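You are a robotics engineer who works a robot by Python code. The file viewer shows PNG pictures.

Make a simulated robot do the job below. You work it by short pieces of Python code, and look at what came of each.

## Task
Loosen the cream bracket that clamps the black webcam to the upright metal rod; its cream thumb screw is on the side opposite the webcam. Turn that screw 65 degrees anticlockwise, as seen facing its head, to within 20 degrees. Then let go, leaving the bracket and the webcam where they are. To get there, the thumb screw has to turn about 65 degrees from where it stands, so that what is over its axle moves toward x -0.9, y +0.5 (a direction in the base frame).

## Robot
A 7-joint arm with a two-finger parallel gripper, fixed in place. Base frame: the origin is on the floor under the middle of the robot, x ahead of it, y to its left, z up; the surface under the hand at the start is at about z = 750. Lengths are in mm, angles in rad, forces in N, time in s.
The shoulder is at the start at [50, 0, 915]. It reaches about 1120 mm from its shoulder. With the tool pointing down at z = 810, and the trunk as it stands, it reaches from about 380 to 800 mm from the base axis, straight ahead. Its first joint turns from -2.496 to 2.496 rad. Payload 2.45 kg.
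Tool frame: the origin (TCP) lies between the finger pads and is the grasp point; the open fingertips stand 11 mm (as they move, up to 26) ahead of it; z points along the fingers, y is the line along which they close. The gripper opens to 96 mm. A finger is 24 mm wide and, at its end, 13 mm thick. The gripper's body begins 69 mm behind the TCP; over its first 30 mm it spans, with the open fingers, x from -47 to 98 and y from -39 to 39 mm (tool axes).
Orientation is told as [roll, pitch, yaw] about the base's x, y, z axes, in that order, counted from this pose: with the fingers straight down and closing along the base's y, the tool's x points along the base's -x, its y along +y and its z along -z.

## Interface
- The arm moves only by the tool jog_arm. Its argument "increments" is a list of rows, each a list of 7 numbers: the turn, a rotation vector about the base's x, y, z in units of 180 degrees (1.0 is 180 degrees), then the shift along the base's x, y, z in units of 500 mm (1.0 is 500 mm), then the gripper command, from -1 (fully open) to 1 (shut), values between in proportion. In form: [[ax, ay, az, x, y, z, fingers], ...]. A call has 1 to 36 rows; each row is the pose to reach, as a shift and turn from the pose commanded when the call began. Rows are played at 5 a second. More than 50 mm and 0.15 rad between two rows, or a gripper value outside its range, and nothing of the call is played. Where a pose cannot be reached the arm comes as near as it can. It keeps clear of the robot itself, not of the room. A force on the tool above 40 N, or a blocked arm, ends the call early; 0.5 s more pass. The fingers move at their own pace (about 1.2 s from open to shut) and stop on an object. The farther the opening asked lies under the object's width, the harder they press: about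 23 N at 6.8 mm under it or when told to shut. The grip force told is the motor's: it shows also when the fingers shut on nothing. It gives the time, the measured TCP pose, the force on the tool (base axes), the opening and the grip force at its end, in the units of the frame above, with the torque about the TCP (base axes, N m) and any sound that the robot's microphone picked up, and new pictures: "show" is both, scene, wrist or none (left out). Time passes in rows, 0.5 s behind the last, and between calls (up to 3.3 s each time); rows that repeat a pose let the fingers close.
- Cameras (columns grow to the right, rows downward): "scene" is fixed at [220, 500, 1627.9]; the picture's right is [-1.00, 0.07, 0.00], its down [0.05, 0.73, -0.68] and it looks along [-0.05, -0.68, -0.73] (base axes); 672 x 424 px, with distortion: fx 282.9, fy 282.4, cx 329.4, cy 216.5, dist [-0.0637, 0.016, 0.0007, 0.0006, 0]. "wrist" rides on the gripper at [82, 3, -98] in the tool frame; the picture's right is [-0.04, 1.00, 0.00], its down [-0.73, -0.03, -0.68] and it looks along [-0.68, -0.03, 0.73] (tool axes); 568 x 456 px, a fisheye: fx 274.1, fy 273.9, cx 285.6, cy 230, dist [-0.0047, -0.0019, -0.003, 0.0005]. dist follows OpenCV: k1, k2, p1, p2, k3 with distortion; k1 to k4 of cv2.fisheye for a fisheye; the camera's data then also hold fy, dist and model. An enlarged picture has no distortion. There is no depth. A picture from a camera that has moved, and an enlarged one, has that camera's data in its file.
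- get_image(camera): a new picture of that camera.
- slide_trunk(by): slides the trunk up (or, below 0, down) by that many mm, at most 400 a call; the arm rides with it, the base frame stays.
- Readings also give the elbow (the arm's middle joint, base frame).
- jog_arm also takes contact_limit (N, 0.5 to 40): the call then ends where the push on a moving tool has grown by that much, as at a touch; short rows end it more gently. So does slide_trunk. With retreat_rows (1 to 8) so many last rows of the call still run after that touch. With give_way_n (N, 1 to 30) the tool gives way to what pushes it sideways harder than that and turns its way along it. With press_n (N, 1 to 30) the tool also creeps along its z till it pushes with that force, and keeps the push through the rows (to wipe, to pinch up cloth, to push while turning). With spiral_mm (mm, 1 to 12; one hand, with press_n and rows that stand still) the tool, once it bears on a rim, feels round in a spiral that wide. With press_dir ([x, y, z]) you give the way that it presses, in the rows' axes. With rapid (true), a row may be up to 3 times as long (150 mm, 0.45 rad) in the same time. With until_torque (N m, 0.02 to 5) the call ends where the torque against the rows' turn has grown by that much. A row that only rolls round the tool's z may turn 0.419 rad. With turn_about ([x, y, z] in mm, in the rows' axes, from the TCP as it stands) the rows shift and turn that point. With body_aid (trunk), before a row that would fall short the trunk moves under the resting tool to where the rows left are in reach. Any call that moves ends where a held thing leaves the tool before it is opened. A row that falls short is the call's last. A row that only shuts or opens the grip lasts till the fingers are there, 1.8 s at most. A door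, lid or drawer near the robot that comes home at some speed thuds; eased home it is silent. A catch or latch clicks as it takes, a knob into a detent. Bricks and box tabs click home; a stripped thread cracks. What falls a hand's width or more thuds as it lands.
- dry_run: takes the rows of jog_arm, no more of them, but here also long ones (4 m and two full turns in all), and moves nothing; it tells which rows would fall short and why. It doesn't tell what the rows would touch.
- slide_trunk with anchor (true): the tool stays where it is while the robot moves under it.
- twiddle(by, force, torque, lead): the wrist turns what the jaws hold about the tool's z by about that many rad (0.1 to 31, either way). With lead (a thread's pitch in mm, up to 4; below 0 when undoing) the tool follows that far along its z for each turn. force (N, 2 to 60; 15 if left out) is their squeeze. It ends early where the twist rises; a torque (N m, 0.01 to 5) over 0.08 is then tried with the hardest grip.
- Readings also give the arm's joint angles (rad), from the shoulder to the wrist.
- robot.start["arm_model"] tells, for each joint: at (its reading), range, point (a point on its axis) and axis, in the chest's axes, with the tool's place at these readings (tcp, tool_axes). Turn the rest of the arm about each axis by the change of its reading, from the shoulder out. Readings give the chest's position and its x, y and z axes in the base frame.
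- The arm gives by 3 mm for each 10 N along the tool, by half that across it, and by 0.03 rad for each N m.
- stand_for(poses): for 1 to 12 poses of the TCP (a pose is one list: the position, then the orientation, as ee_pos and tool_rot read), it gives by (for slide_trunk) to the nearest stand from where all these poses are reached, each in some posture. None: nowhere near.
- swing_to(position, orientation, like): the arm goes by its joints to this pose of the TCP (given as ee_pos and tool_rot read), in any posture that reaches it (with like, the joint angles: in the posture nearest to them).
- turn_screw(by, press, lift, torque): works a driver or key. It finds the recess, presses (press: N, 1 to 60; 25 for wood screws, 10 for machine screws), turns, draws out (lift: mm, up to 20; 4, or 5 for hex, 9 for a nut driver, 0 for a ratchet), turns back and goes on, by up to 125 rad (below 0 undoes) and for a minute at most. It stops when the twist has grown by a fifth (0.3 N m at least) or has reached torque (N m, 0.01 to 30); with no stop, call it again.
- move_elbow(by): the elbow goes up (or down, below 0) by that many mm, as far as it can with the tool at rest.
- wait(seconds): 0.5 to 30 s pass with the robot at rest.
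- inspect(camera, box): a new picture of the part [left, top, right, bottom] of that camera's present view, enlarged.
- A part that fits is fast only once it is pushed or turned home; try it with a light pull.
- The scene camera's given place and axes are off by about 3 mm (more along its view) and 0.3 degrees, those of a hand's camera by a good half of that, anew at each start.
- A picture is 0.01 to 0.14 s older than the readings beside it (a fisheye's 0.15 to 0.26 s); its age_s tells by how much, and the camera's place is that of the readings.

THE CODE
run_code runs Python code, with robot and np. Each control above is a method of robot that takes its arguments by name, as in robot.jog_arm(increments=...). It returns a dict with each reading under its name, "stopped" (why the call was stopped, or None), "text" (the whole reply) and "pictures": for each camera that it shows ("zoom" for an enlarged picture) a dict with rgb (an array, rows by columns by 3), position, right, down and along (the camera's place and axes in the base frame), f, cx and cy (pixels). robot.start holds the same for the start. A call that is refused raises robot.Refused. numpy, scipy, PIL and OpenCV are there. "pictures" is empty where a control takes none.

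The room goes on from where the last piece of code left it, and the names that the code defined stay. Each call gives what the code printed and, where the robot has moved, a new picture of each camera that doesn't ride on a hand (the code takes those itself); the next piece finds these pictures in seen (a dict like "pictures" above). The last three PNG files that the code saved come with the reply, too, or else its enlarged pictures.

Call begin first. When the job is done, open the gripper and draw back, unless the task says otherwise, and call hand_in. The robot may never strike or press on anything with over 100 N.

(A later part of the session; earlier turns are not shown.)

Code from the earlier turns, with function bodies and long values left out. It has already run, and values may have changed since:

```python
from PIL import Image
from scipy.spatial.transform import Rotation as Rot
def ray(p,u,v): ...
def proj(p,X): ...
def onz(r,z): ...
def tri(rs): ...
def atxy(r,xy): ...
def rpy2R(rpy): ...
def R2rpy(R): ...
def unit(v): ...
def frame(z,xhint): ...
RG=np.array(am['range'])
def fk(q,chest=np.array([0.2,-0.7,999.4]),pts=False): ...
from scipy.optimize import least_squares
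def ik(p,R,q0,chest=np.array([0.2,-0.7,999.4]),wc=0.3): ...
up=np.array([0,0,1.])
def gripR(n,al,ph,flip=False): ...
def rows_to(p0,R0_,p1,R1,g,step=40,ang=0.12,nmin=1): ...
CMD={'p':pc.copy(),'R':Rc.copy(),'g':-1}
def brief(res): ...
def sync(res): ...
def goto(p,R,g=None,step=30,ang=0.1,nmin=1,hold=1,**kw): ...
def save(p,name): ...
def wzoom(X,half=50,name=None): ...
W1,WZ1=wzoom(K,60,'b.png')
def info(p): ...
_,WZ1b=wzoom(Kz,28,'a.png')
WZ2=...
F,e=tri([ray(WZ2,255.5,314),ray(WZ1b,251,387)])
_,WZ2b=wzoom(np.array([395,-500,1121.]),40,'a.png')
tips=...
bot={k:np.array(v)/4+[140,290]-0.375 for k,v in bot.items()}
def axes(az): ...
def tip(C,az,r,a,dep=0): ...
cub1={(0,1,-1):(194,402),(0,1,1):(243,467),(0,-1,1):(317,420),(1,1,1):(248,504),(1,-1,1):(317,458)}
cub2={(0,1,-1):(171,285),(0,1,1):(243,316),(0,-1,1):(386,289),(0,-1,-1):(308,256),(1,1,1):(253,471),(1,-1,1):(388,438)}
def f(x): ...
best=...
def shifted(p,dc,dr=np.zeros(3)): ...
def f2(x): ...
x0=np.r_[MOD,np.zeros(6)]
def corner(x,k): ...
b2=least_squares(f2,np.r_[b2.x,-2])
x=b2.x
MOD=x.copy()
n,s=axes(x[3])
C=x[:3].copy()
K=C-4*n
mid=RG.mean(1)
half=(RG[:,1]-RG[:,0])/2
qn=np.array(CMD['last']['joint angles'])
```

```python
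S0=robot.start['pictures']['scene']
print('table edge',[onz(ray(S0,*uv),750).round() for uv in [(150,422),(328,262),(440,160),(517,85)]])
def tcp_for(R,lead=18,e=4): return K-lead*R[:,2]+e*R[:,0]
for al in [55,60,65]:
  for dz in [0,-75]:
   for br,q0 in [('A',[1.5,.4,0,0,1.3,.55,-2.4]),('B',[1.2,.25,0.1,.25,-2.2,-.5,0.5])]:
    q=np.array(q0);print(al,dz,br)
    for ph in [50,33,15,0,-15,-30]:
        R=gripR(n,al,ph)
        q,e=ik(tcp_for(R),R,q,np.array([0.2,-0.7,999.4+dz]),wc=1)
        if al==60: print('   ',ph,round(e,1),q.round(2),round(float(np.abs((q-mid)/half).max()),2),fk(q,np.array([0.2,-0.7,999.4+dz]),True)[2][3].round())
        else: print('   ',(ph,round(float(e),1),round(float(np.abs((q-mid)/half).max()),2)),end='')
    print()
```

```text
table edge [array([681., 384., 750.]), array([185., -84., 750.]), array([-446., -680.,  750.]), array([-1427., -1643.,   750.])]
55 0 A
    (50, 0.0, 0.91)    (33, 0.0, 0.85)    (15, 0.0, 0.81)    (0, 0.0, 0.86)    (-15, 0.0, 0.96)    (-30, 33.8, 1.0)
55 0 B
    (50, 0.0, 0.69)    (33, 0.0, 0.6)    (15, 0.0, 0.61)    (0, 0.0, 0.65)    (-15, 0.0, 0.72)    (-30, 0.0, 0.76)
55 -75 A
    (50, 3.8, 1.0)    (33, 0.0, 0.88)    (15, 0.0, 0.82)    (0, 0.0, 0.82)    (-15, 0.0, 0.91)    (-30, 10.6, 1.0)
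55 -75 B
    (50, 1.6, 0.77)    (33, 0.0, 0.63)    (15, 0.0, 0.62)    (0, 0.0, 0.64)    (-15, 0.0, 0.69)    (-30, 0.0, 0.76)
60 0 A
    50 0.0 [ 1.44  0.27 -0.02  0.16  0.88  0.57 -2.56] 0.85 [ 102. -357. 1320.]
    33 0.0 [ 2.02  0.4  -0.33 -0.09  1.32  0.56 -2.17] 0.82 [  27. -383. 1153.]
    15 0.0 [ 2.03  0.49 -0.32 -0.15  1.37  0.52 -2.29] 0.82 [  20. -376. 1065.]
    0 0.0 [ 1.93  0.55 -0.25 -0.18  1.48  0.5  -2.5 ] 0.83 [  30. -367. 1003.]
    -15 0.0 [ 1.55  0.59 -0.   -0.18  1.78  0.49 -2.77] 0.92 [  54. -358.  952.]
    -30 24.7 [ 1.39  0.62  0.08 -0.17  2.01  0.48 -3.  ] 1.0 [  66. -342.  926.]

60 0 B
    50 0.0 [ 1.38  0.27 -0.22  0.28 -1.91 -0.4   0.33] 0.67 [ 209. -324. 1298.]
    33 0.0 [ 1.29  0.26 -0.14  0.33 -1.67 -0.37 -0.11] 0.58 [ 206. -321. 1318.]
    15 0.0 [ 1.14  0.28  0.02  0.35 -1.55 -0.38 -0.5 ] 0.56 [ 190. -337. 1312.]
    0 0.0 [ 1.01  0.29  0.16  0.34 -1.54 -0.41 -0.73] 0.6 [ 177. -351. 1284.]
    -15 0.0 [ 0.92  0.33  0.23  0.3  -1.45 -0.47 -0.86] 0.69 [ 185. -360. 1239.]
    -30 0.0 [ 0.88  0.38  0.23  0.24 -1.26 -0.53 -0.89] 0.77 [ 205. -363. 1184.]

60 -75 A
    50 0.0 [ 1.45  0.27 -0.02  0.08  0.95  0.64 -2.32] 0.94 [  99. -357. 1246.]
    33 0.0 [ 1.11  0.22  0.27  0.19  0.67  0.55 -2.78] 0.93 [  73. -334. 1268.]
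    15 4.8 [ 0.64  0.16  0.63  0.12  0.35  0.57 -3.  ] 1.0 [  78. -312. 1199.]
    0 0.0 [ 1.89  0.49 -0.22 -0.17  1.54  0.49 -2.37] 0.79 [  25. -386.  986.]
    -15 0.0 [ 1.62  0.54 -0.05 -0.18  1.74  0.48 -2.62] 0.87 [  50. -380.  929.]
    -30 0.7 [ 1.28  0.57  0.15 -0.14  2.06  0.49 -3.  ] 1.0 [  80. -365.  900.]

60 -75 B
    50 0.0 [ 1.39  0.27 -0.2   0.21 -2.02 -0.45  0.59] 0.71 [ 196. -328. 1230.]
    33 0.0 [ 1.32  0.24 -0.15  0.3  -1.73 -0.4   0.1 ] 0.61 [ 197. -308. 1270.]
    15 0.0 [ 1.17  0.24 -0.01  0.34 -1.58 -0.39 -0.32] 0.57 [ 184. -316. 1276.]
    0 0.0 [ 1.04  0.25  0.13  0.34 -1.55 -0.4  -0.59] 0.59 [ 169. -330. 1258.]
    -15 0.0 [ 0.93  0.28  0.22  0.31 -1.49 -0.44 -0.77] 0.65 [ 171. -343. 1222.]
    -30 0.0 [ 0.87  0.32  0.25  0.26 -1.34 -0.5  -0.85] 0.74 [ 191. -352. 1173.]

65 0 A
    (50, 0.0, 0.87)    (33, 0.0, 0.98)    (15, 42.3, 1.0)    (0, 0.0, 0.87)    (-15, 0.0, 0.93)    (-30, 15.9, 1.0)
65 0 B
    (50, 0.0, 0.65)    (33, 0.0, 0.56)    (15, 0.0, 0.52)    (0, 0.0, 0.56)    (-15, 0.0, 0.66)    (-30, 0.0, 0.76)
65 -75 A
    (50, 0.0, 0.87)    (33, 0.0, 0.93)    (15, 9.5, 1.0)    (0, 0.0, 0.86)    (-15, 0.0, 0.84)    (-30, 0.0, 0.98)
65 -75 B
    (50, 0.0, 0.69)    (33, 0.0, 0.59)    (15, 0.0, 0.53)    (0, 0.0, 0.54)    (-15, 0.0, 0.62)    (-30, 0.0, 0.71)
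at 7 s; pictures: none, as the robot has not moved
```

```python
rodxy=(C-n*(MOD[7]+MOD[8]/2))[:2]
pa=np.array([120,-570,1200.]);Ra=frame([0.35,-0.6,-0.7],[-0.6,-0.7,0]);
qa,e=ik(pa,Ra,qn);print(qa,e)
qb,e=ik(pa,Ra,np.array([1.3,0,0,.5,-2.0,-.2,0.2]));print(qb,e)
for t in np.linspace(0,1,9):
    p,R=fk(qa+(qb-qa)*t);print(p.round(),np.linalg.norm(p[:2]-rodxy).round())
rw=rows_to(CMD['p'],CMD['R'],pa,Ra,-1);print(len(rw),robot.dry_run(increments=rw)['text'])
```

```text
[ 1.15   0.062  0.361  0.302 -0.41   0.311 -2.245] 0.00020691957606036975
[ 1.544  0.129 -0.223  0.454 -1.622 -0.17  -0.097] 4.887236284165588e-05
[ 120. -570. 1200.] 286.0
[  74. -593. 1210.] 337.0
[  41. -610. 1232.] 373.0
[  27. -623. 1259.] 390.0
[  33. -629. 1280.] 388.0
[  53. -629. 1287.] 369.0
[  80. -620. 1275.] 340.0
[ 105. -601. 1244.] 310.0
[ 120. -570. 1200.] 286.0
6 every row is in reach
at 7 s; pictures: scene
```

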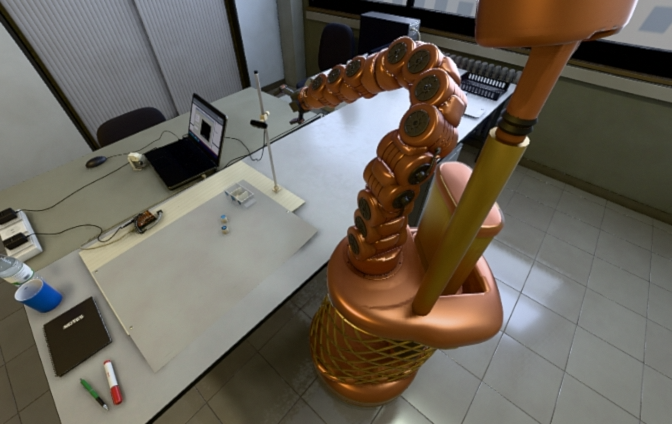

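```python
res=goto(pa,Ra)
res=robot.swing_to(position=list(pa),orientation=list(R2rpy(Ra)),like=list(qb));print(res['text']);sync(res)
```

```text
{'t': 8.7, 'ee_pos': [119.8, -570.3, 1200.7], 'tool_rot': [-0.77, 0.167, 0.707], 'wrist_force': [0.5, 0.6, 0.1], 'moment': [0.04, 0.02, -0.02], 'gripper_width': 95.9, 'finger_force': 0.0, 'joint angles': [1.468, 0.038, 0.176, 0.421, 0.099, 0.218, -2.47], 'stopped': None}
err 0.79 0.0074
t: 13.5
ee_pos: [119.8, -569.6, 1200.6]
tool_rot: [-0.768, 0.173, 0.696]
wrist_force: [-0.6, -0.4, -0.9]
moment: [0.02, -0.01, 0.03]
gripper_width: 95.9
finger_force: 0.1
joint angles: [1.943, 0.021, -0.276, 0.419, -1.854, -0.344, 0.11]
elbow: [104.2, -203.4, 1439.4]
trunk travel left (down, up): [-575.0, 65.0]
chest position: [-0.3, 0.1, 1001.2]
chest axes: [[1.0, 0.0, 0.0], [0.0, 1.0, 0.0001], [0.0, -0.0001, 1.0]]
at 14 s; pictures: scene
```

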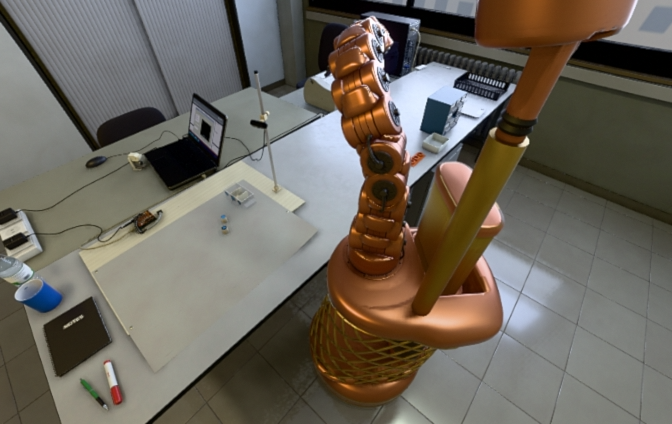

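```python
AL,PH=60,30
Rg=gripR(n,AL,PH);pg=tcp_for(Rg)
ps=pg-80*Rg[:,2]
rw=rows_to(CMD['p'],CMD['R'],ps,Rg,-1);d=robot.dry_run(increments=rw)['text'];print(d)
def gcmd(wd): return float(1-2*wd/96)
if 'every row' in d:
    res=goto(ps,Rg)
    res=goto(ps,Rg,g=gcmd(16),hold=6)
    W3=robot.get_image(camera='wrist')['pictures']['wrist'];save(W3,'a.png')
    WZ3=robot.inspect(camera='wrist',box=[215,110,355,250])['pictures']['zoom'];save(WZ3,'b.png');info(WZ3)
    SZ3=robot.inspect(camera='scene',box=[245,80,335,140])['pictures']['zoom'];save(SZ3,'c.png')
```

```text
every row is in reach
{'t': 16.1, 'ee_pos': [295.2, -527.3, 1166.6], 'tool_rot': [-1.103, -0.254, 1.555], 'wrist_force': [0.1, -0.4, 0.9], 'moment': [0.0, -0.02, 0.05], 'gripper_width': 95.9, 'finger_force': 0.0, 'joint angles': [1.813, 0.183, -0.161, 0.328, -1.798, -0.555, -0.105], 'stopped': None}
err 1.74 0.0097
{'t': 18.6, 'ee_pos': [295.5, -527.3, 1166.2], 'tool_rot': [-1.112, -0.257, 1.556], 'wrist_force': [-0.1, -0.4, -0.3], 'moment': [0.01, 0.0, 0.02], 'gripper_width': 16.0, 'finger_force': 0.0, 'joint angles': [1.812, 0.185, -0.159, 0.33, -1.794, -0.555, -0.112], 'stopped': None}
err 1.92 0.0098
{'position': array([ 205.4, -615. , 1185.4]), 'right': array([-0.438,  0.272, -0.857]), 'down': array([-0.585,  0.637,  0.502]), 'along': array([ 0.682,  0.721, -0.12 ]), 'f': 1013.3, 'cx': 286.5, 'cy': 489.7, 'age_s': 0.208}
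at 19 s; pictures: scene, a.png, b.png, c.png
```

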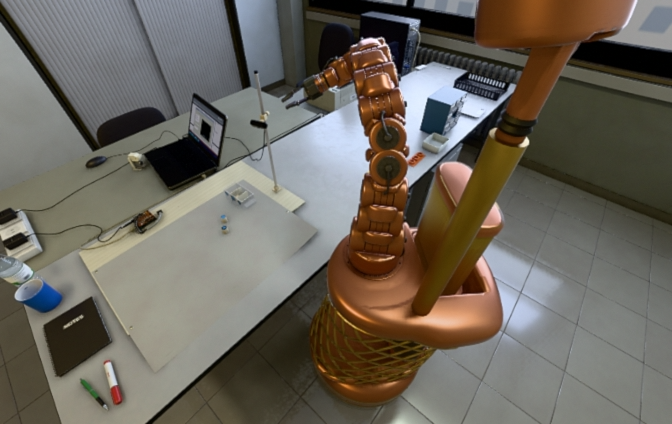

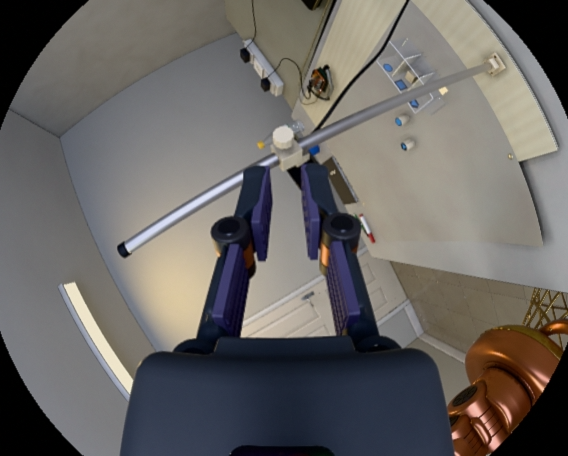

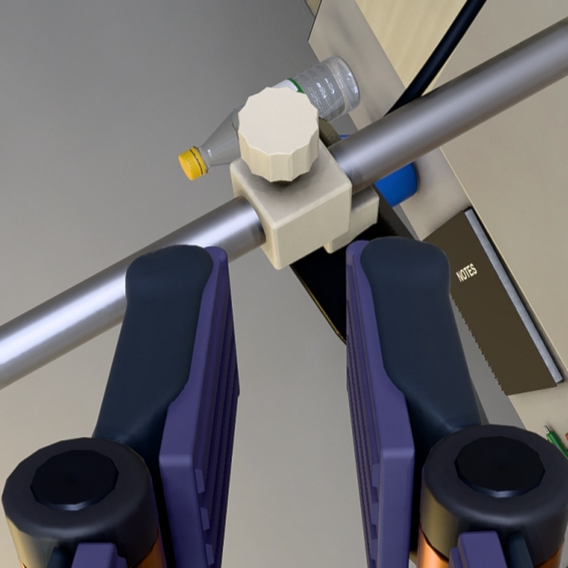

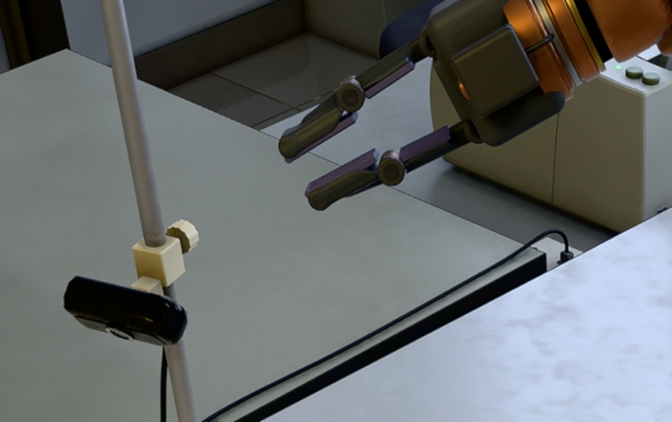

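```python
def pose(res): return np.array(res['ee_pos']),rpy2R(res['tool_rot'])
pm,Rm=pose(CMD['last'])
def toolray(P,u,v,pm,Rm):
    o,d=ray(P,u,v);return Rm.T@(o-pm),Rm.T@d
for nm,a,b in [('tip near',(227,252),(347,246)),('rear near',(192,458),(384,452)),('tip far',(239,395),(347,390))]:
    (o,d1),(o,d2)=toolray(WZ3,*a,pm,Rm),toolray(WZ3,*b,pm,Rm)
    d1=d1/abs(d1[0]);d2=d2/abs(d2[0]);t=16/(d2[1]-d1[1])
    print(nm,'by gap',o+t*d1,o+t*d2)
    t=o[0]-(12 if 'near' in nm else -12);print('   by x',o+t*d1,o+t*d2)
print('face pred',proj(WZ3,C),'seen (278,121)')
print(tri([ray(WZ3,278,121),ray(WZ2,255.5,314)]),tri([ray(WZ3,278,121),ray(WZ2,255.5,314),ray(WZ1b,251,387)]))
print('K in tool',Rm.T@(K-pm), 'cmd err',pm-ps)
```

```text
tip near by gap [13.433 -8.239 22.964] [13.433  7.761 23.431]
   by x [12.    -8.463 25.518] [12.     7.875 25.995]
rear near by gap [ 26.237  -7.686 -33.831] [ 26.237   8.314 -33.797]
   by x [ 12.    -10.294 -17.252] [ 12.      9.849 -17.209]
tip far by gap [-9.756 -8.259 22.071] [-9.756  7.741 22.461]
   by x [-12.     -8.522  25.029] [-12.      7.873  25.428]
face pred [[282.726 124.18 ]] seen (278,121)
(array([ 383.3  , -518.272, 1126.223]), [0.6971701476362114, 0.6971701476360707]) (array([ 382.807, -518.199, 1126.587]), [0.6989627202005582, 0.8033713606374109, 0.38218517701111837])
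K in tool [-3.598 -1.587 97.999] cmd err [-0.789 -0.07  -1.751]
at 19 s; pictures: none, as the robot has not moved
```

```python
C=np.array([382.8,-518.2,1126.6]);K=C-4.3*n
def moveto_meas(p,R,g=None,**kw):
    # shift the commanded pose by what the measured pose lacks
    pm,Rm=pose(CMD['last'])
    return goto(CMD['p']+(p-pm),R@Rm.T@CMD['R'],g,**kw)
Rg=gripR(n,AL,PH);pg=tcp_for(Rg)
res=goto(CMD['p'],CMD['R'],g=gcmd(32),hold=3)
res=moveto_meas(pg-25*Rg[:,2],Rg,step=10,hold=3,contact_limit=5)
pm,Rm=pose(res);print('K in tool',Rm.T@(K-pm))
WZ4=robot.inspect(camera='wrist',box=[235,125,335,225])['pictures']['zoom'];save(WZ4,'a.png');print(proj(WZ4,C))
SZ4=robot.inspect(camera='scene',box=[245,95,305,135])['pictures']['zoom'];save(SZ4,'b.png')
```

```text
{'t': 20.0, 'ee_pos': [296.5, -527.7, 1166.4], 'tool_rot': [-1.112, -0.257, 1.556], 'wrist_force': [-0.3, -0.3, 0.7], 'moment': [0.03, -0.01, 0.0], 'gripper_width': 31.8, 'finger_force': 0.2, 'joint angles': [1.812, 0.185, -0.159, 0.328, -1.794, -0.555, -0.112], 'stopped': None}
err 1.63 0.0098
{'t': 23.0, 'ee_pos': [344.5, -522.3, 1144.1], 'tool_rot': [-1.106, -0.253, 1.549], 'wrist_force': [1.8, -0.1, 0.2], 'moment': [-0.04, 0.01, 0.03], 'gripper_width': 31.8, 'finger_force': 0.1, 'joint angles': [1.724, 0.185, -0.178, 0.346, -1.731, -0.522, -0.14], 'stopped': None}
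err 2.29 0.0111
K in tool [-4.117 -0.879 44.453]
[[286.95 284.53]]
at 23 s; pictures: scene, a.png, b.png
```

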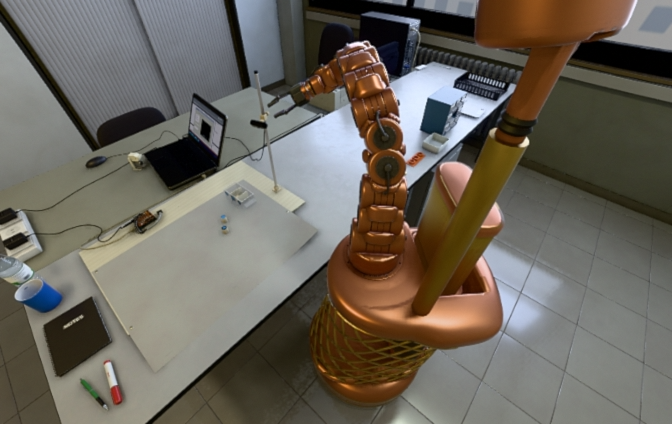

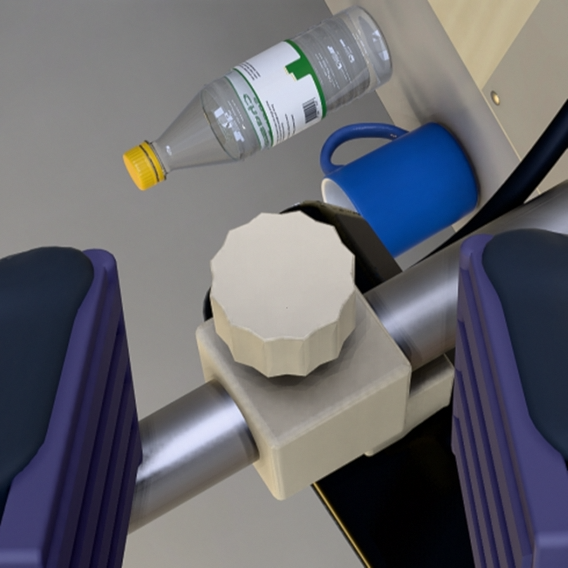

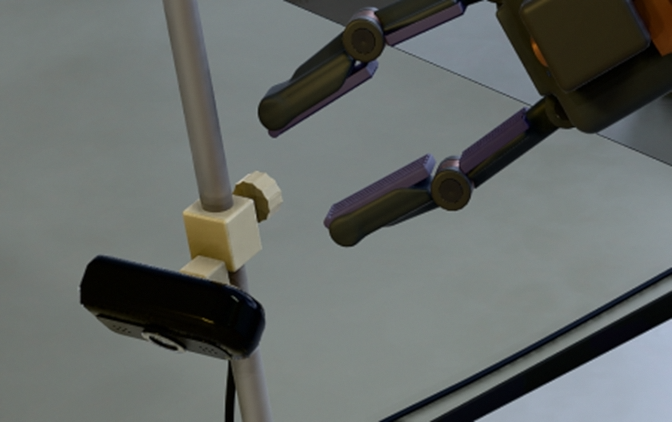

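```python
t4=np.array([(263,212),(301,211),(334,227),(354,257),(353,292),(336,321),(303,338),(265,339),(231,323),(212,293),(211,259),(229,230)],float)
AZ=MOD[3];RK=MOD[4]
def fitknob(P,t,C0):
    def f(x): return np.r_[np.concatenate([proj(P,tip(x[:3],AZ,RK,x[3]-i*np.pi/6))[0]-t[i] for i in range(len(t))]),(x[:3]-C0)/1.5]
    b=min((least_squares(f,np.r_[C0,a]) for a in np.arange(0,6.3,1.)),key=lambda s:s.cost)
    return b.x[:3],np.degrees(b.x[3])%360,np.sqrt(np.mean(b.fun**2))
C4,a4,e4=fitknob(WZ4,t4,C);print(C4,a4%30,e4)
K=C4-4.3*n;print('K in tool',Rm.T@(K-pm))
pg=tcp_for(Rg,lead=17.5,e=3.5)+0.3*Rg[:,1]
res=moveto_meas(pg,Rg,step=4,hold=3,contact_limit=4)
pm,Rm=pose(res);print('K in tool',Rm.T@(K-pm))
WZ5=robot.inspect(camera='wrist',box=[235,135,335,235])['pictures']['zoom'];save(WZ5,'a.png');print(proj(WZ5,C4))
SZ5=robot.inspect(camera='scene',box=[245,95,305,135])['pictures']['zoom'];save(SZ5,'b.png')
```

```text
[ 383.989 -518.763 1126.36 ] 14.258834664417549 0.7714919038094676
K in tool [-3.537 -1.33  45.571]
{'t': 25.4, 'ee_pos': [373.3, -520.4, 1133.4], 'tool_rot': [-1.106, -0.252, 1.543], 'wrist_force': [-0.6, -0.2, -0.1], 'moment': [0.03, 0.01, -0.01], 'gripper_width': 31.8, 'finger_force': 0.0, 'joint angles': [1.677, 0.188, -0.185, 0.353, -1.696, -0.504, -0.148], 'stopped': None}
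err 2.35 0.0071
K in tool [-3.85   1.76  14.918]
[[307.311 364.959]]
at 25 s; pictures: scene, a.png, b.png
```

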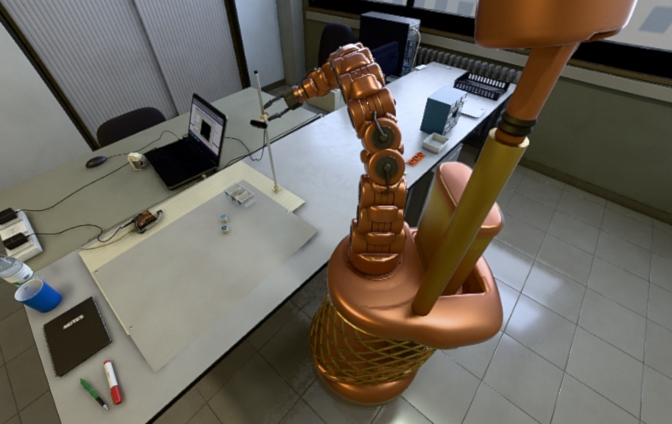

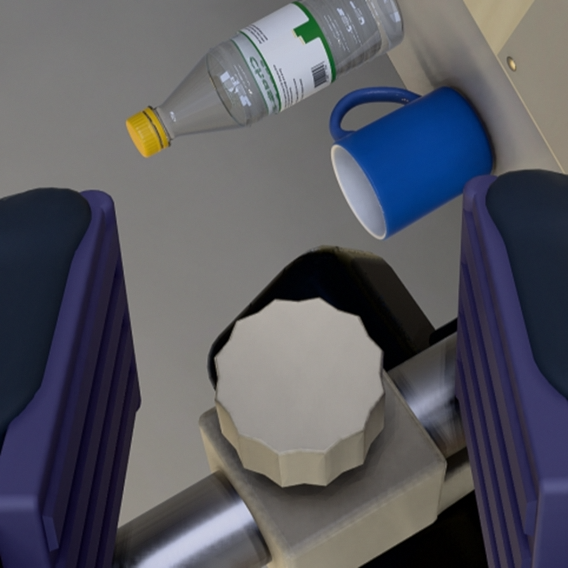

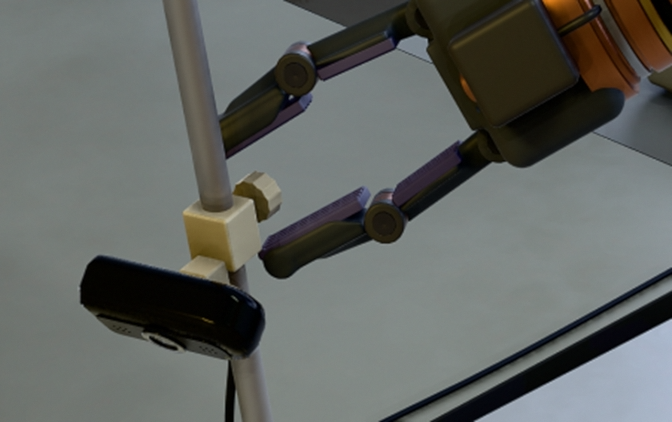

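```python
t5=np.array([(276,300),(320,298),(360,316),(383,351),(384,393),(364,429),(325,451),(279,452),(240,434),(217,398),(215,357),(236,321)],float)
C5,a5,e5=fitknob(WZ5,t5,C);print(C5,a5%30,e5)
K=C5-4.3*n;print('K in tool',Rm.T@(K-pm))
res=robot.wait(seconds=1);brief(res);CMD['last']=res;pm,Rm=pose(res);print('K in tool',Rm.T@(K-pm))
pg=tcp_for(Rg,lead=17,e=3.5)+0.3*Rg[:,1]
print(Rm.T@(pg-pm))
res=goto(CMD['p']+0.7*(pg-pm),CMD['R'],g=gcmd(23),step=1,hold=4)
pm,Rm=pose(res);print('K in tool',Rm.T@(K-pm))
WZ6=robot.inspect(camera='wrist',box=[235,135,335,235])['pictures']['zoom'];save(WZ6,'a.png');print(proj(WZ6,C5))
SZ6=robot.inspect(camera='scene',box=[245,95,305,135])['pictures']['zoom'];save(SZ6,'b.png')
```

```text
[ 382.922 -519.142 1127.626] 15.040337943802939 0.6944142155699881
K in tool [-3.77   1.048 13.378]
{'t': 26.4, 'ee_pos': [373.3, -520.4, 1133.4], 'tool_rot': [-1.106, -0.252, 1.543], 'wrist_force': [0.4, -0.2, 0.8], 'moment': [0.01, -0.01, 0.02], 'gripper_width': 31.8, 'finger_force': 0.0, 'joint angles': [1.677, 0.188, -0.185, 0.353, -1.696, -0.504, -0.148], 'stopped': None}
K in tool [-3.77   1.048 13.378]
[-0.201  1.344 -3.607]
{'t': 28.2, 'ee_pos': [368.8, -519.3, 1133.4], 'tool_rot': [-1.106, -0.252, 1.543], 'wrist_force': [-0.3, 0.0, -0.1], 'moment': [0.01, 0.03, 0.01], 'gripper_width': 22.9, 'finger_force': 0.0, 'joint angles': [1.681, 0.187, -0.183, 0.353, -1.698, -0.504, -0.152], 'stopped': None}
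err 1.4 0.0071
K in tool [-2.826 -1.2   17.318]
[[270.757 345.768]]
at 28 s; pictures: scene, a.png, b.png
```

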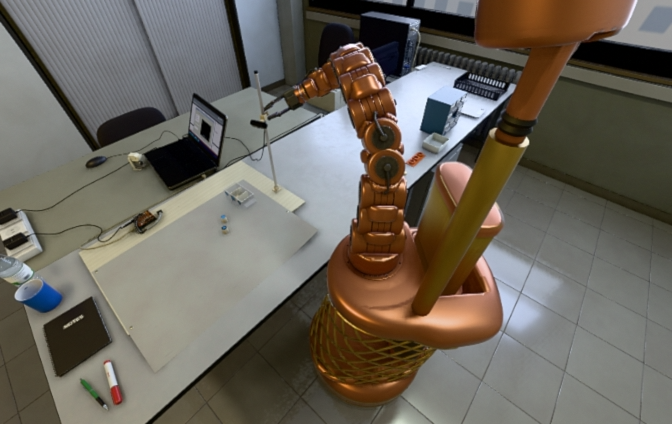

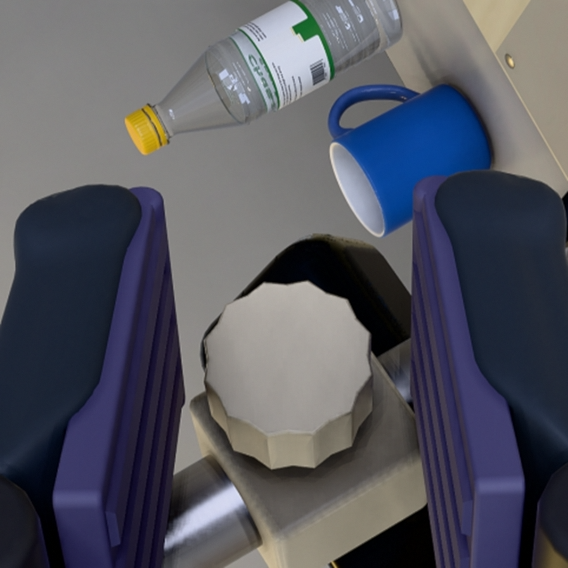

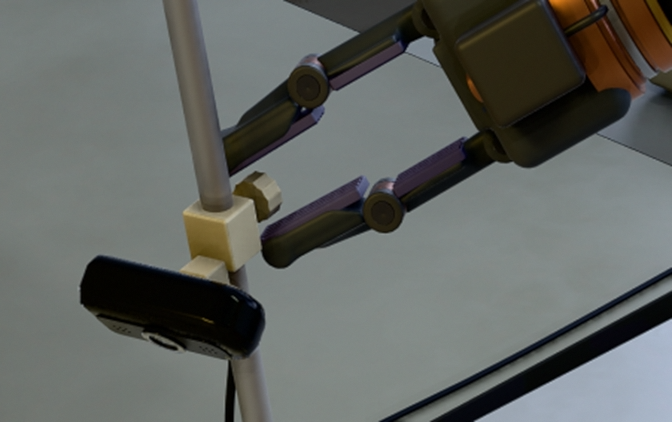

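```python
t6=np.array([(265,283),(308,281),(347,298),(370,332),(371,374),(351,410),(313,433),(268,434),(229,415),(206,380),(206,339),(226,304)],float)
C6,a6,e6=fitknob(WZ6,t6,C5);print(C6,a6%30,e6)
Kt=Rm.T@(C6-4.3*n-pm);print('K in tool',Kt)
for a,b in [((163,200),(415,192)),((184,403),(413,400))]:
    (o,d1),(o,d2)=toolray(WZ6,*a,pm,Rm),toolray(WZ6,*b,pm,Rm)
    d1=d1/abs(d1[0]);d2=d2/abs(d2[0]);t=22.9/(d2[1]-d1[1]);print(o+t*(d1+d2)/2)
f0=robot.wait(seconds=1.5);brief(f0)
res=goto(CMD['p']+Rm@np.array([0.3,-0.65,-0.7]),CMD['R'],g=gcmd(19.5),step=1,hold=4)
WZ7=robot.inspect(camera='wrist',box=[235,135,335,235])['pictures']['zoom'];save(WZ7,'a.png')
```

```text
[ 383.411 -516.607 1126.296] 15.352088293278001 0.5956430610405061
K in tool [-4.961  0.331 18.554]
[12.407  0.928 22.167]
[-9.548  0.97  20.27 ]
{'t': 29.7, 'ee_pos': [368.8, -519.3, 1133.4], 'tool_rot': [-1.106, -0.252, 1.543], 'wrist_force': [0.8, -0.4, 0.3], 'moment': [-0.02, 0.0, 0.0], 'gripper_width': 22.9, 'finger_force': 0.0, 'joint angles': [1.681, 0.187, -0.183, 0.353, -1.698, -0.504, -0.152], 'stopped': None}
{'t': 31.1, 'ee_pos': [369.3, -519.3, 1135.6], 'tool_rot': [-1.106, -0.252, 1.543], 'wrist_force': [0.7, 0.0, -0.8], 'moment': [-0.01, 0.01, 0.01], 'gripper_width': 20.1, 'finger_force': 0.0, 'joint angles': [1.681, 0.187, -0.183, 0.353, -1.698, -0.506, -0.148], 'stopped': None}
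err 0.85 0.0071
at 31 s; pictures: scene, a.png
```

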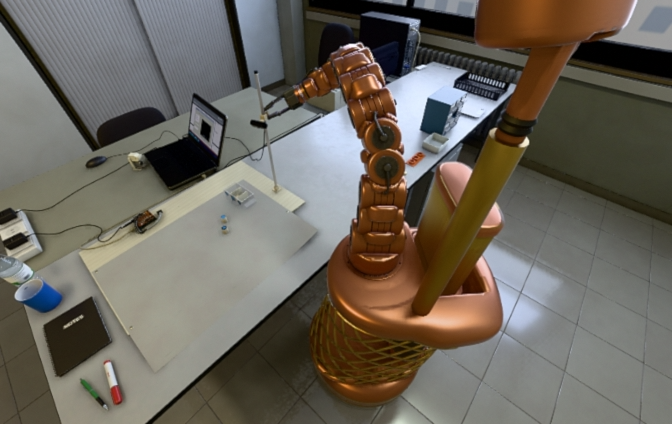

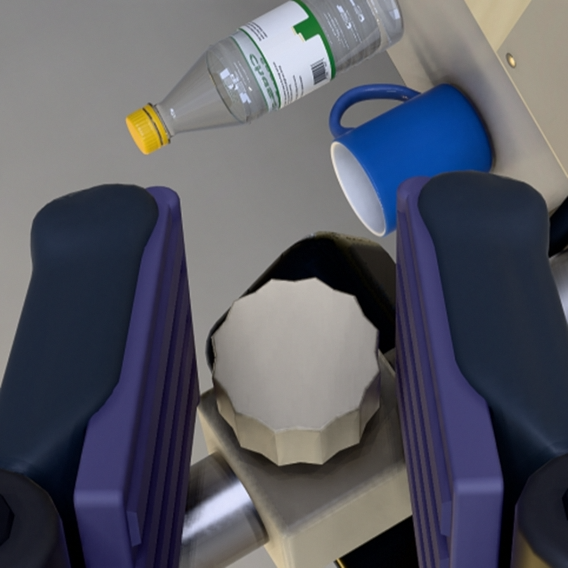

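```python
from PIL import ImageDraw
SZ7=robot.inspect(camera='scene',box=[252,103,288,127])['pictures']['zoom']
pm,Rm=pose(CMD['last']);pm=CMD['p'].copy();print(pm)
Cb=np.array([383.1,-518.0,1126.7])
def overlay(P,pm,Rm,wd,Cb,name,off=(0,0),sc=2):
    im=Image.fromarray(P['rgb']);im=im.resize((im.width*sc,im.height*sc),Image.BICUBIC);d=ImageDraw.Draw(im)
    def ln(X,c): d.line([tuple(v) for v in (proj(P,np.array(X))+off+.5)*sc],fill=c,width=1)
    for sy in (-1,1):
        ln([pm+Rm@np.array([a,sy*wd/2,b]) for a,b in [(12,-17),(12,25),(-12,25),(-12,-17),(12,-17)]],'red')
    for dep in (0,8.6): ln([tip(Cb,AZ,RK,np.radians(15.3+30*i),dep) for i in range(13)],'lime')
    xx=MOD.copy();xx[:3]=Cb
    for k0 in (0,1): ln([corner(xx,(k0,a,b)) for a,b in [(1,1),(1,-1),(-1,-1),(-1,1),(1,1)]],'cyan')
    im.save(name)
overlay(SZ7,pm,Rm,20.1,Cb,'a.png');overlay(WZ7,pm,Rm,20.1,Cb,'b.png')
print(Rm.T@(Cb-4.3*n-pm), Rm.T@(WZ7['position']-pm))
```

```text
[ 368.52  -519.641 1135.582]
[-3.499  1.637 19.207] [ 81.932   4.996 -96.922]
at 31 s; pictures: a.png, b.png
```

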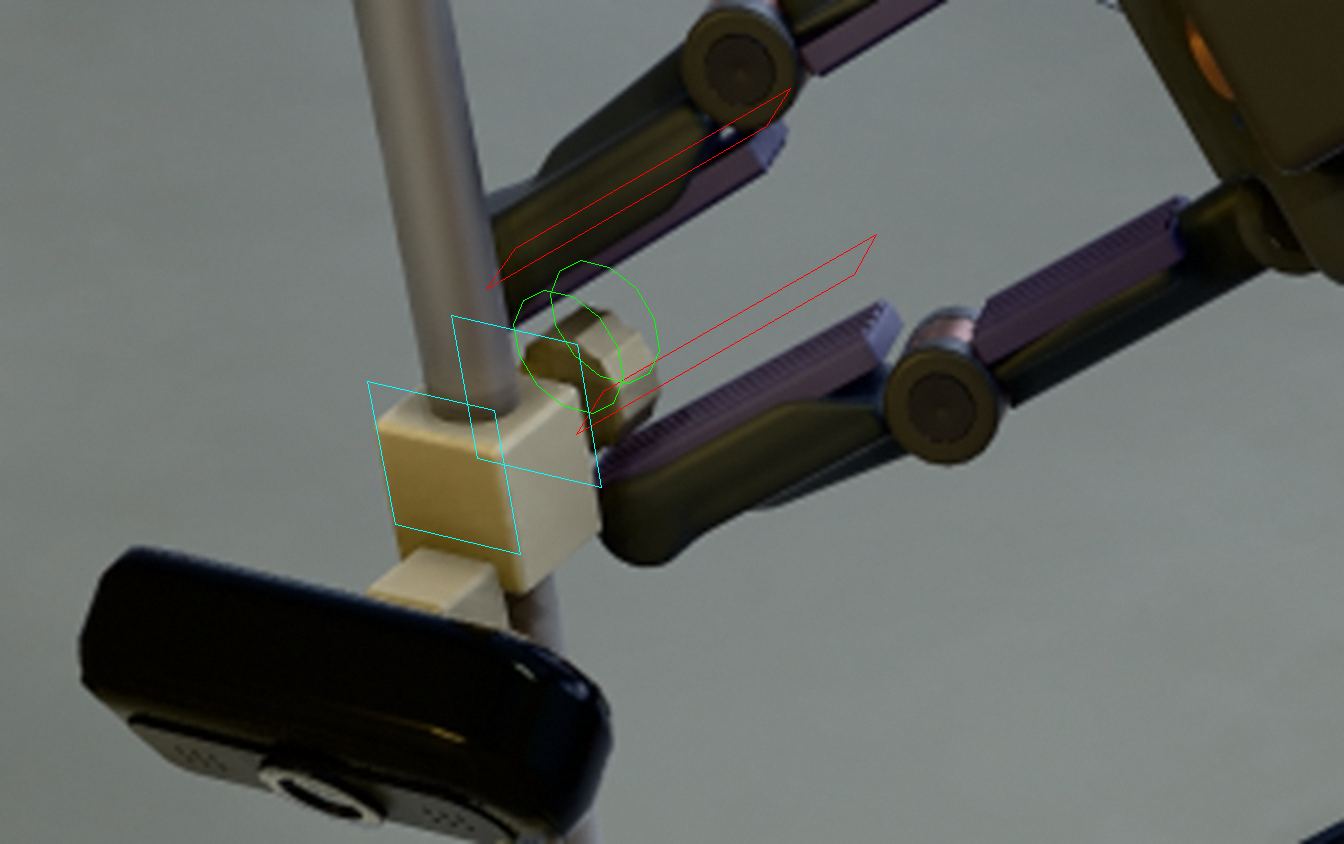

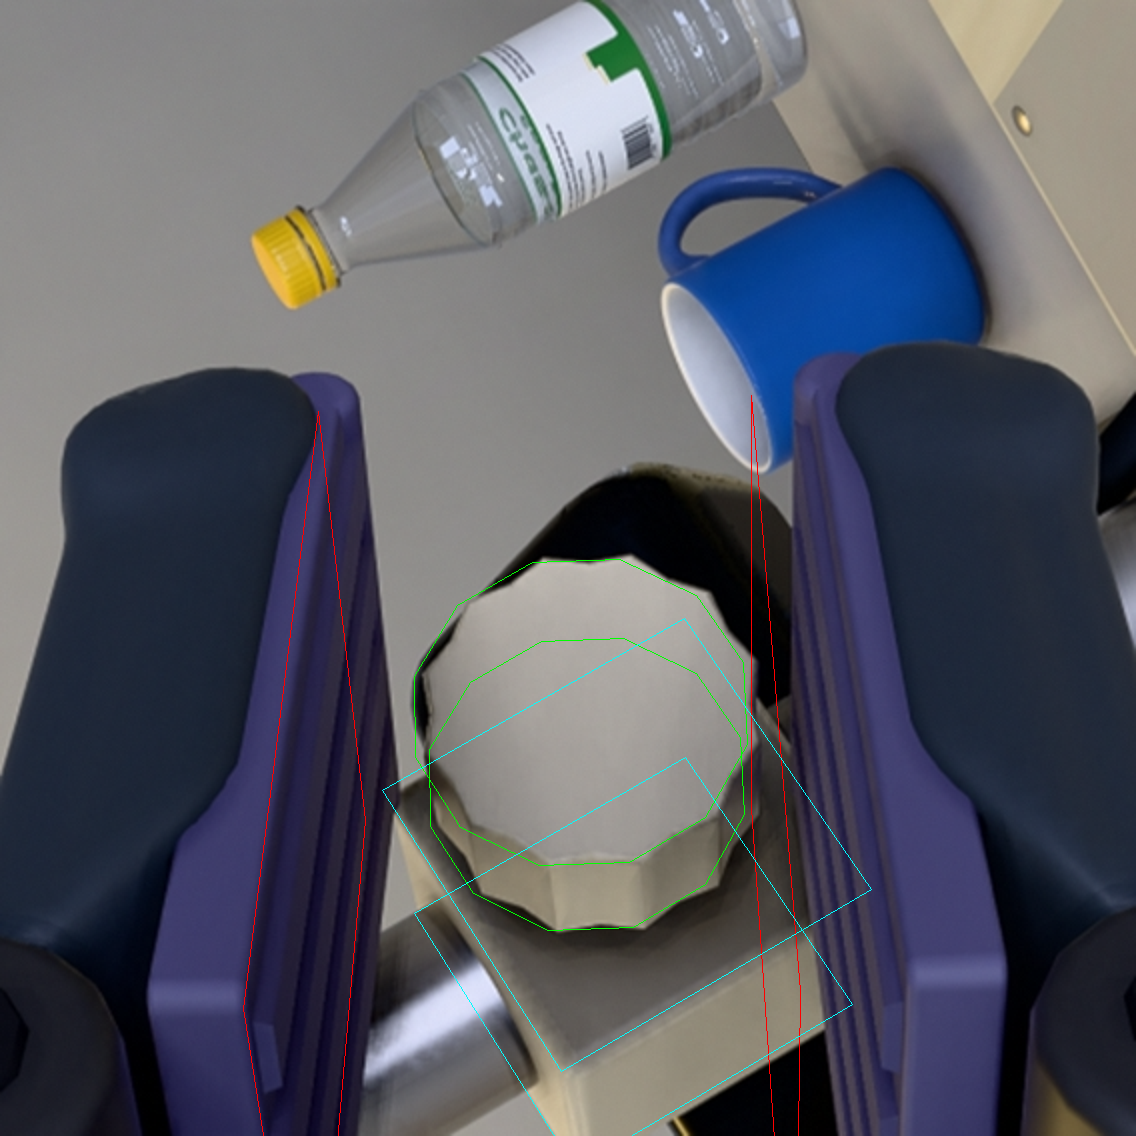

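```python
def fw(t=1.0):
    r_=robot.wait(seconds=t);CMD['last']=r_;R=rpy2R(r_['tool_rot']);F=np.array(r_['wrist_force']);M=np.array(r_['moment'])
    print('F tool',R.T@F,'F(n,s,up)',np.array([F@n,F@s,F[2]]),'M.n',round(M@n,3),'M',M,'w',r_['gripper_width'],'grip',r_['finger_force']);return F,M
res=goto(CMD['p']+Rm@np.array([0,0,1.5]),CMD['R'],step=1,hold=2,contact_limit=4)
fw(1.5)
res=goto(CMD['p'],CMD['R'],g=gcmd(13.5),hold=4)
fw(1.5)
WZ8=robot.inspect(camera='wrist',box=[235,135,335,235])['pictures']['zoom'];save(WZ8,'a.png')
```

```text
{'t': 32.1, 'ee_pos': [371.5, -519.7, 1134.5], 'tool_rot': [-1.106, -0.252, 1.543], 'wrist_force': [0.1, -0.2, 0.2], 'moment': [0.03, -0.02, 0.0], 'gripper_width': 20.1, 'finger_force': 0.1, 'joint angles': [1.679, 0.187, -0.185, 0.353, -1.698, -0.504, -0.148], 'stopped': None}
err 1.7 0.0071
F tool [-0.197 -0.323 -0.165] F(n,s,up) [-0.088  0.047  0.4  ] M.n -0.004 M [-0.01  0.01 -0.04] w 20.1 grip 0.1
{'t': 35.2, 'ee_pos': [371.4, -519.6, 1134.1], 'tool_rot': [-1.106, -0.252, 1.543], 'wrist_force': [0.7, 1.0, 0.3], 'moment': [0.01, -0.02, 0.02], 'gripper_width': 15.8, 'finger_force': 6.5, 'joint angles': [1.679, 0.188, -0.185, 0.353, -1.698, -0.504, -0.148], 'stopped': None}
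err 1.75 0.0071
F tool [-0.178 -0.961  0.636] F(n,s,up) [-0.468 -0.884  0.6  ] M.n -0.027 M [0.02 0.02 0.06] w 15.8 grip 6.3
at 37 s; pictures: scene, a.png
```

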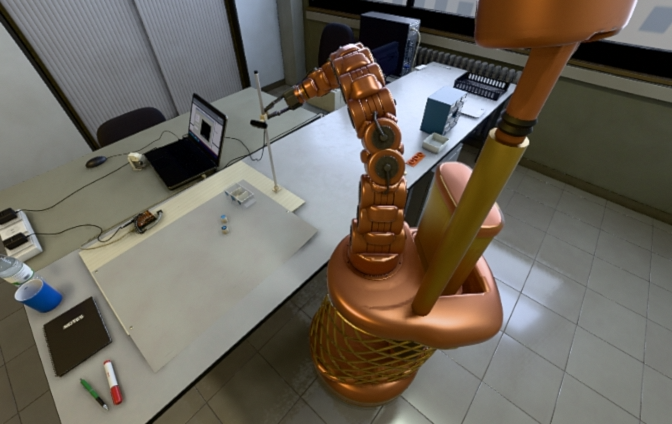

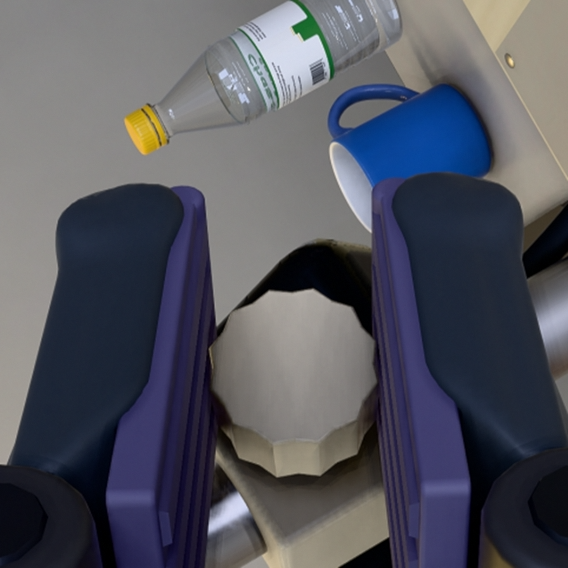

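```python
res=goto(CMD['p'],CMD['R'],g=1,hold=4);fw(1.5)
WZ9=robot.inspect(camera='wrist',box=[235,135,335,235])['pictures']['zoom'];save(WZ9,'a.png')
Kt=np.array([-3.7,0,16.4]);TURN=[0.]
def arc_rows(deg,step=2.0,corr=np.zeros(3)):
    N=int(np.ceil(abs(deg)/step));P=CMD['p']+CMD['R']@Kt;rows=[]
    for k in range(1,N+1):
        rv=n*np.radians(deg)*k/N;Q=Rot.from_rotvec(rv).as_matrix()
        p=P+Q@(CMD['p']-P)+corr*k/N
        rows.append(list(rv/np.pi)+list((p-CMD['p'])/500)+[CMD['g']])
    return rows,p,Q@CMD['R']
def turn(deg,corr=np.zeros(3),lim=10):
    rows,p,R=arc_rows(deg,corr=corr)
    res=robot.jog_arm(increments=rows+[rows[-1]],contact_limit=lim);brief(res);CMD['last']=res
    if res['stopped']: print(res['text']);sync(res)
    else: CMD['p'],CMD['R']=p,R
    TURN[0]=np.degrees(Rot.from_matrix(rpy2R(res['tool_rot'])@Rgrip.T).as_rotvec()@n);print('hand turned',round(TURN[0],1))
    return res
Rgrip=rpy2R(CMD['last']['tool_rot'])
d=robot.dry_run(increments=arc_rows(70,5)[0])['text'];print(d)
if 'every row' in d:
    turn(10);fw(1.5)
    WZ10=robot.inspect(camera='wrist',box=[235,135,335,235])['pictures']['zoom'];save(WZ10,'b.png')
    save(robot.inspect(camera='scene',box=[245,95,305,135])['pictures']['zoom'],'c.png')
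```

```text
{'t': 38.1, 'ee_pos': [371.4, -519.6, 1134.0], 'tool_rot': [-1.106, -0.254, 1.543], 'wrist_force': [-0.9, 0.4, 0.8], 'moment': [-0.07, 0.07, -0.01], 'gripper_width': 15.8, 'finger_force': 23.0, 'joint angles': [1.679, 0.188, -0.185, 0.353, -1.698, -0.504, -0.148], 'stopped': None}
err 1.8 0.0084
F tool [-0.321 -0.741  0.741] F(n,s,up) [-0.645 -0.79   0.4  ] M.n -0.052 M [-0.02  0.07 -0.04] w 15.8 grip 22.7
every row is in reach
{'t': 41.0, 'ee_pos': [369.3, -518.5, 1131.8], 'tool_rot': [-1.264, -0.17, 1.574], 'wrist_force': [0.3, 1.6, -0.3], 'moment': [-0.01, 0.0, -0.09], 'gripper_width': 15.8, 'finger_force': 23.0, 'joint angles': [1.637, 0.194, -0.133, 0.389, -1.627, -0.503, -0.394], 'stopped': None}
hand turned 10.1
F tool [-1.033 -0.244  0.352] F(n,s,up) [-1.071  0.115  0.3  ] M.n -0.023 M [ 0.03  0.01 -0.01] w 15.8 grip 22.6
at 43 s; pictures: scene, a.png, b.png, c.png
```

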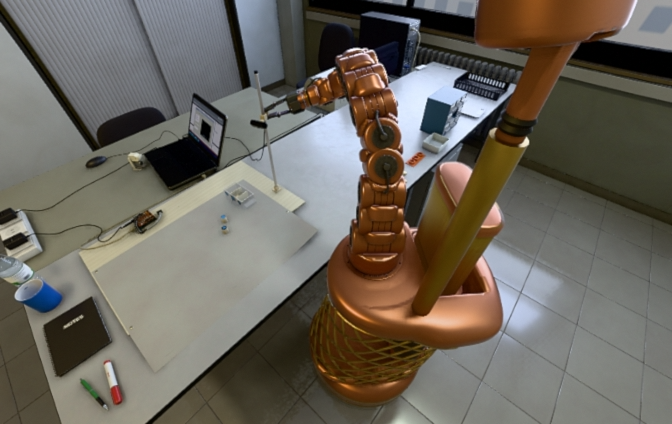

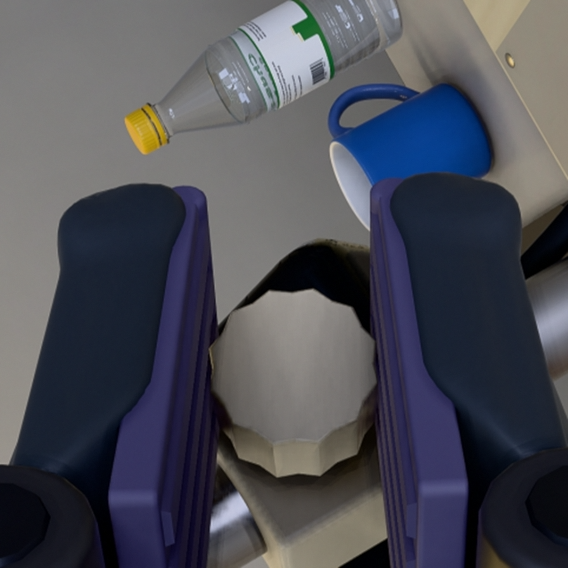

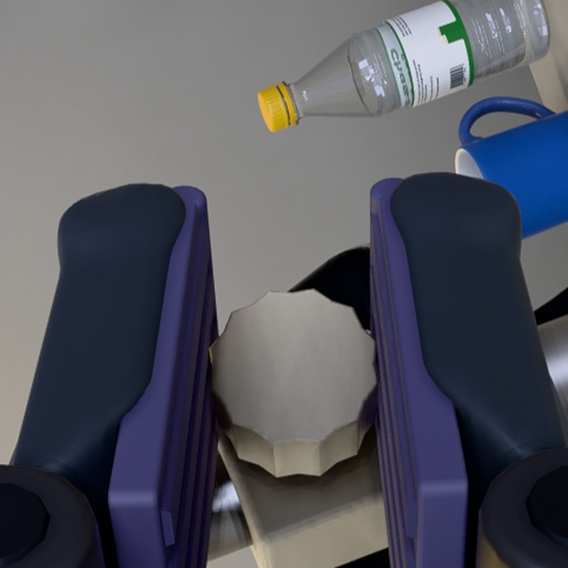

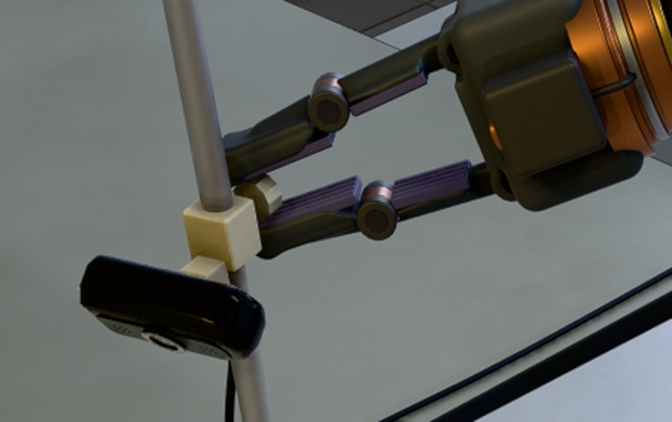

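```python
shots=[WZ9,WZ10];angs=[0,TURN[0]]
def step(deg):
    res=turn(deg);F,M=fw(1.0)
    shots.append(robot.inspect(camera='wrist',box=[235,135,335,235])['pictures']['zoom']);angs.append(TURN[0])
    return (not res['stopped']) and np.linalg.norm(F)<5
def sheet(name):
    ims=[]
    for z,a in zip(shots,angs):
        im=Image.fromarray(z['rgb']).crop((170,250,420,540)).resize((375,435));ImageDraw.Draw(im).text((5,5),'%.1f'%a,fill='yellow');ims.append(im)
    W=Image.new('RGB',(375*4,435*((len(ims)+3)//4)))
    for i,im in enumerate(ims): W.paste(im,(375*(i%4),435*(i//4)))
    W.save(name)
for i in range(3):
    if not step(11): break
sheet('a.png');save(robot.inspect(camera='scene',box=[245,95,305,135])['pictures']['zoom'],'c.png')
```

```text
{'t': 44.1, 'ee_pos': [368.4, -520.0, 1130.3], 'tool_rot': [-1.429, -0.078, 1.595], 'wrist_force': [-0.1, 1.2, 0.3], 'moment': [-0.07, 0.06, -0.06], 'gripper_width': 15.8, 'finger_force': 22.9, 'joint angles': [1.606, 0.208, -0.08, 0.417, -1.562, -0.515, -0.646], 'stopped': None}
hand turned 20.8
F tool [-0.615 -1.302 -0.477] F(n,s,up) [-0.301  0.499  1.4  ] M.n -0.03 M [-0.05  0.06  0.04] w 15.8 grip 23.1
{'t': 46.8, 'ee_pos': [369.2, -519.4, 1127.1], 'tool_rot': [-1.601, 0.016, 1.602], 'wrist_force': [-0.1, 0.6, -0.5], 'moment': [0.17, -0.07, 0.04], 'gripper_width': 15.8, 'finger_force': 23.0, 'joint angles': [1.581, 0.232, -0.037, 0.431, -1.51, -0.545, -0.871], 'stopped': None}
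hand turned 32.0
F tool [-0.219 -0.53  -0.878] F(n,s,up) [0.245 0.889 0.5  ] M.n 0.016 M [ 0.08 -0.06  0.08] w 15.8 grip 22.8
{'t': 49.3, 'ee_pos': [367.7, -519.1, 1124.8], 'tool_rot': [-1.767, 0.112, 1.589], 'wrist_force': [-0.2, 0.7, -0.1], 'moment': [0.05, 0.0, 0.13], 'gripper_width': 15.8, 'finger_force': 23.1, 'joint angles': [1.559, 0.264, -0.007, 0.435, -1.468, -0.583, -1.065], 'stopped': None}
hand turned 43.0
F tool [-0.622  0.092 -0.211] F(n,s,up) [-0.437  0.458 -0.2  ] M.n -0.009 M [ 0.02  0.   -0.06] w 15.8 grip 22.2
at 50 s; pictures: scene, a.png, c.png
```

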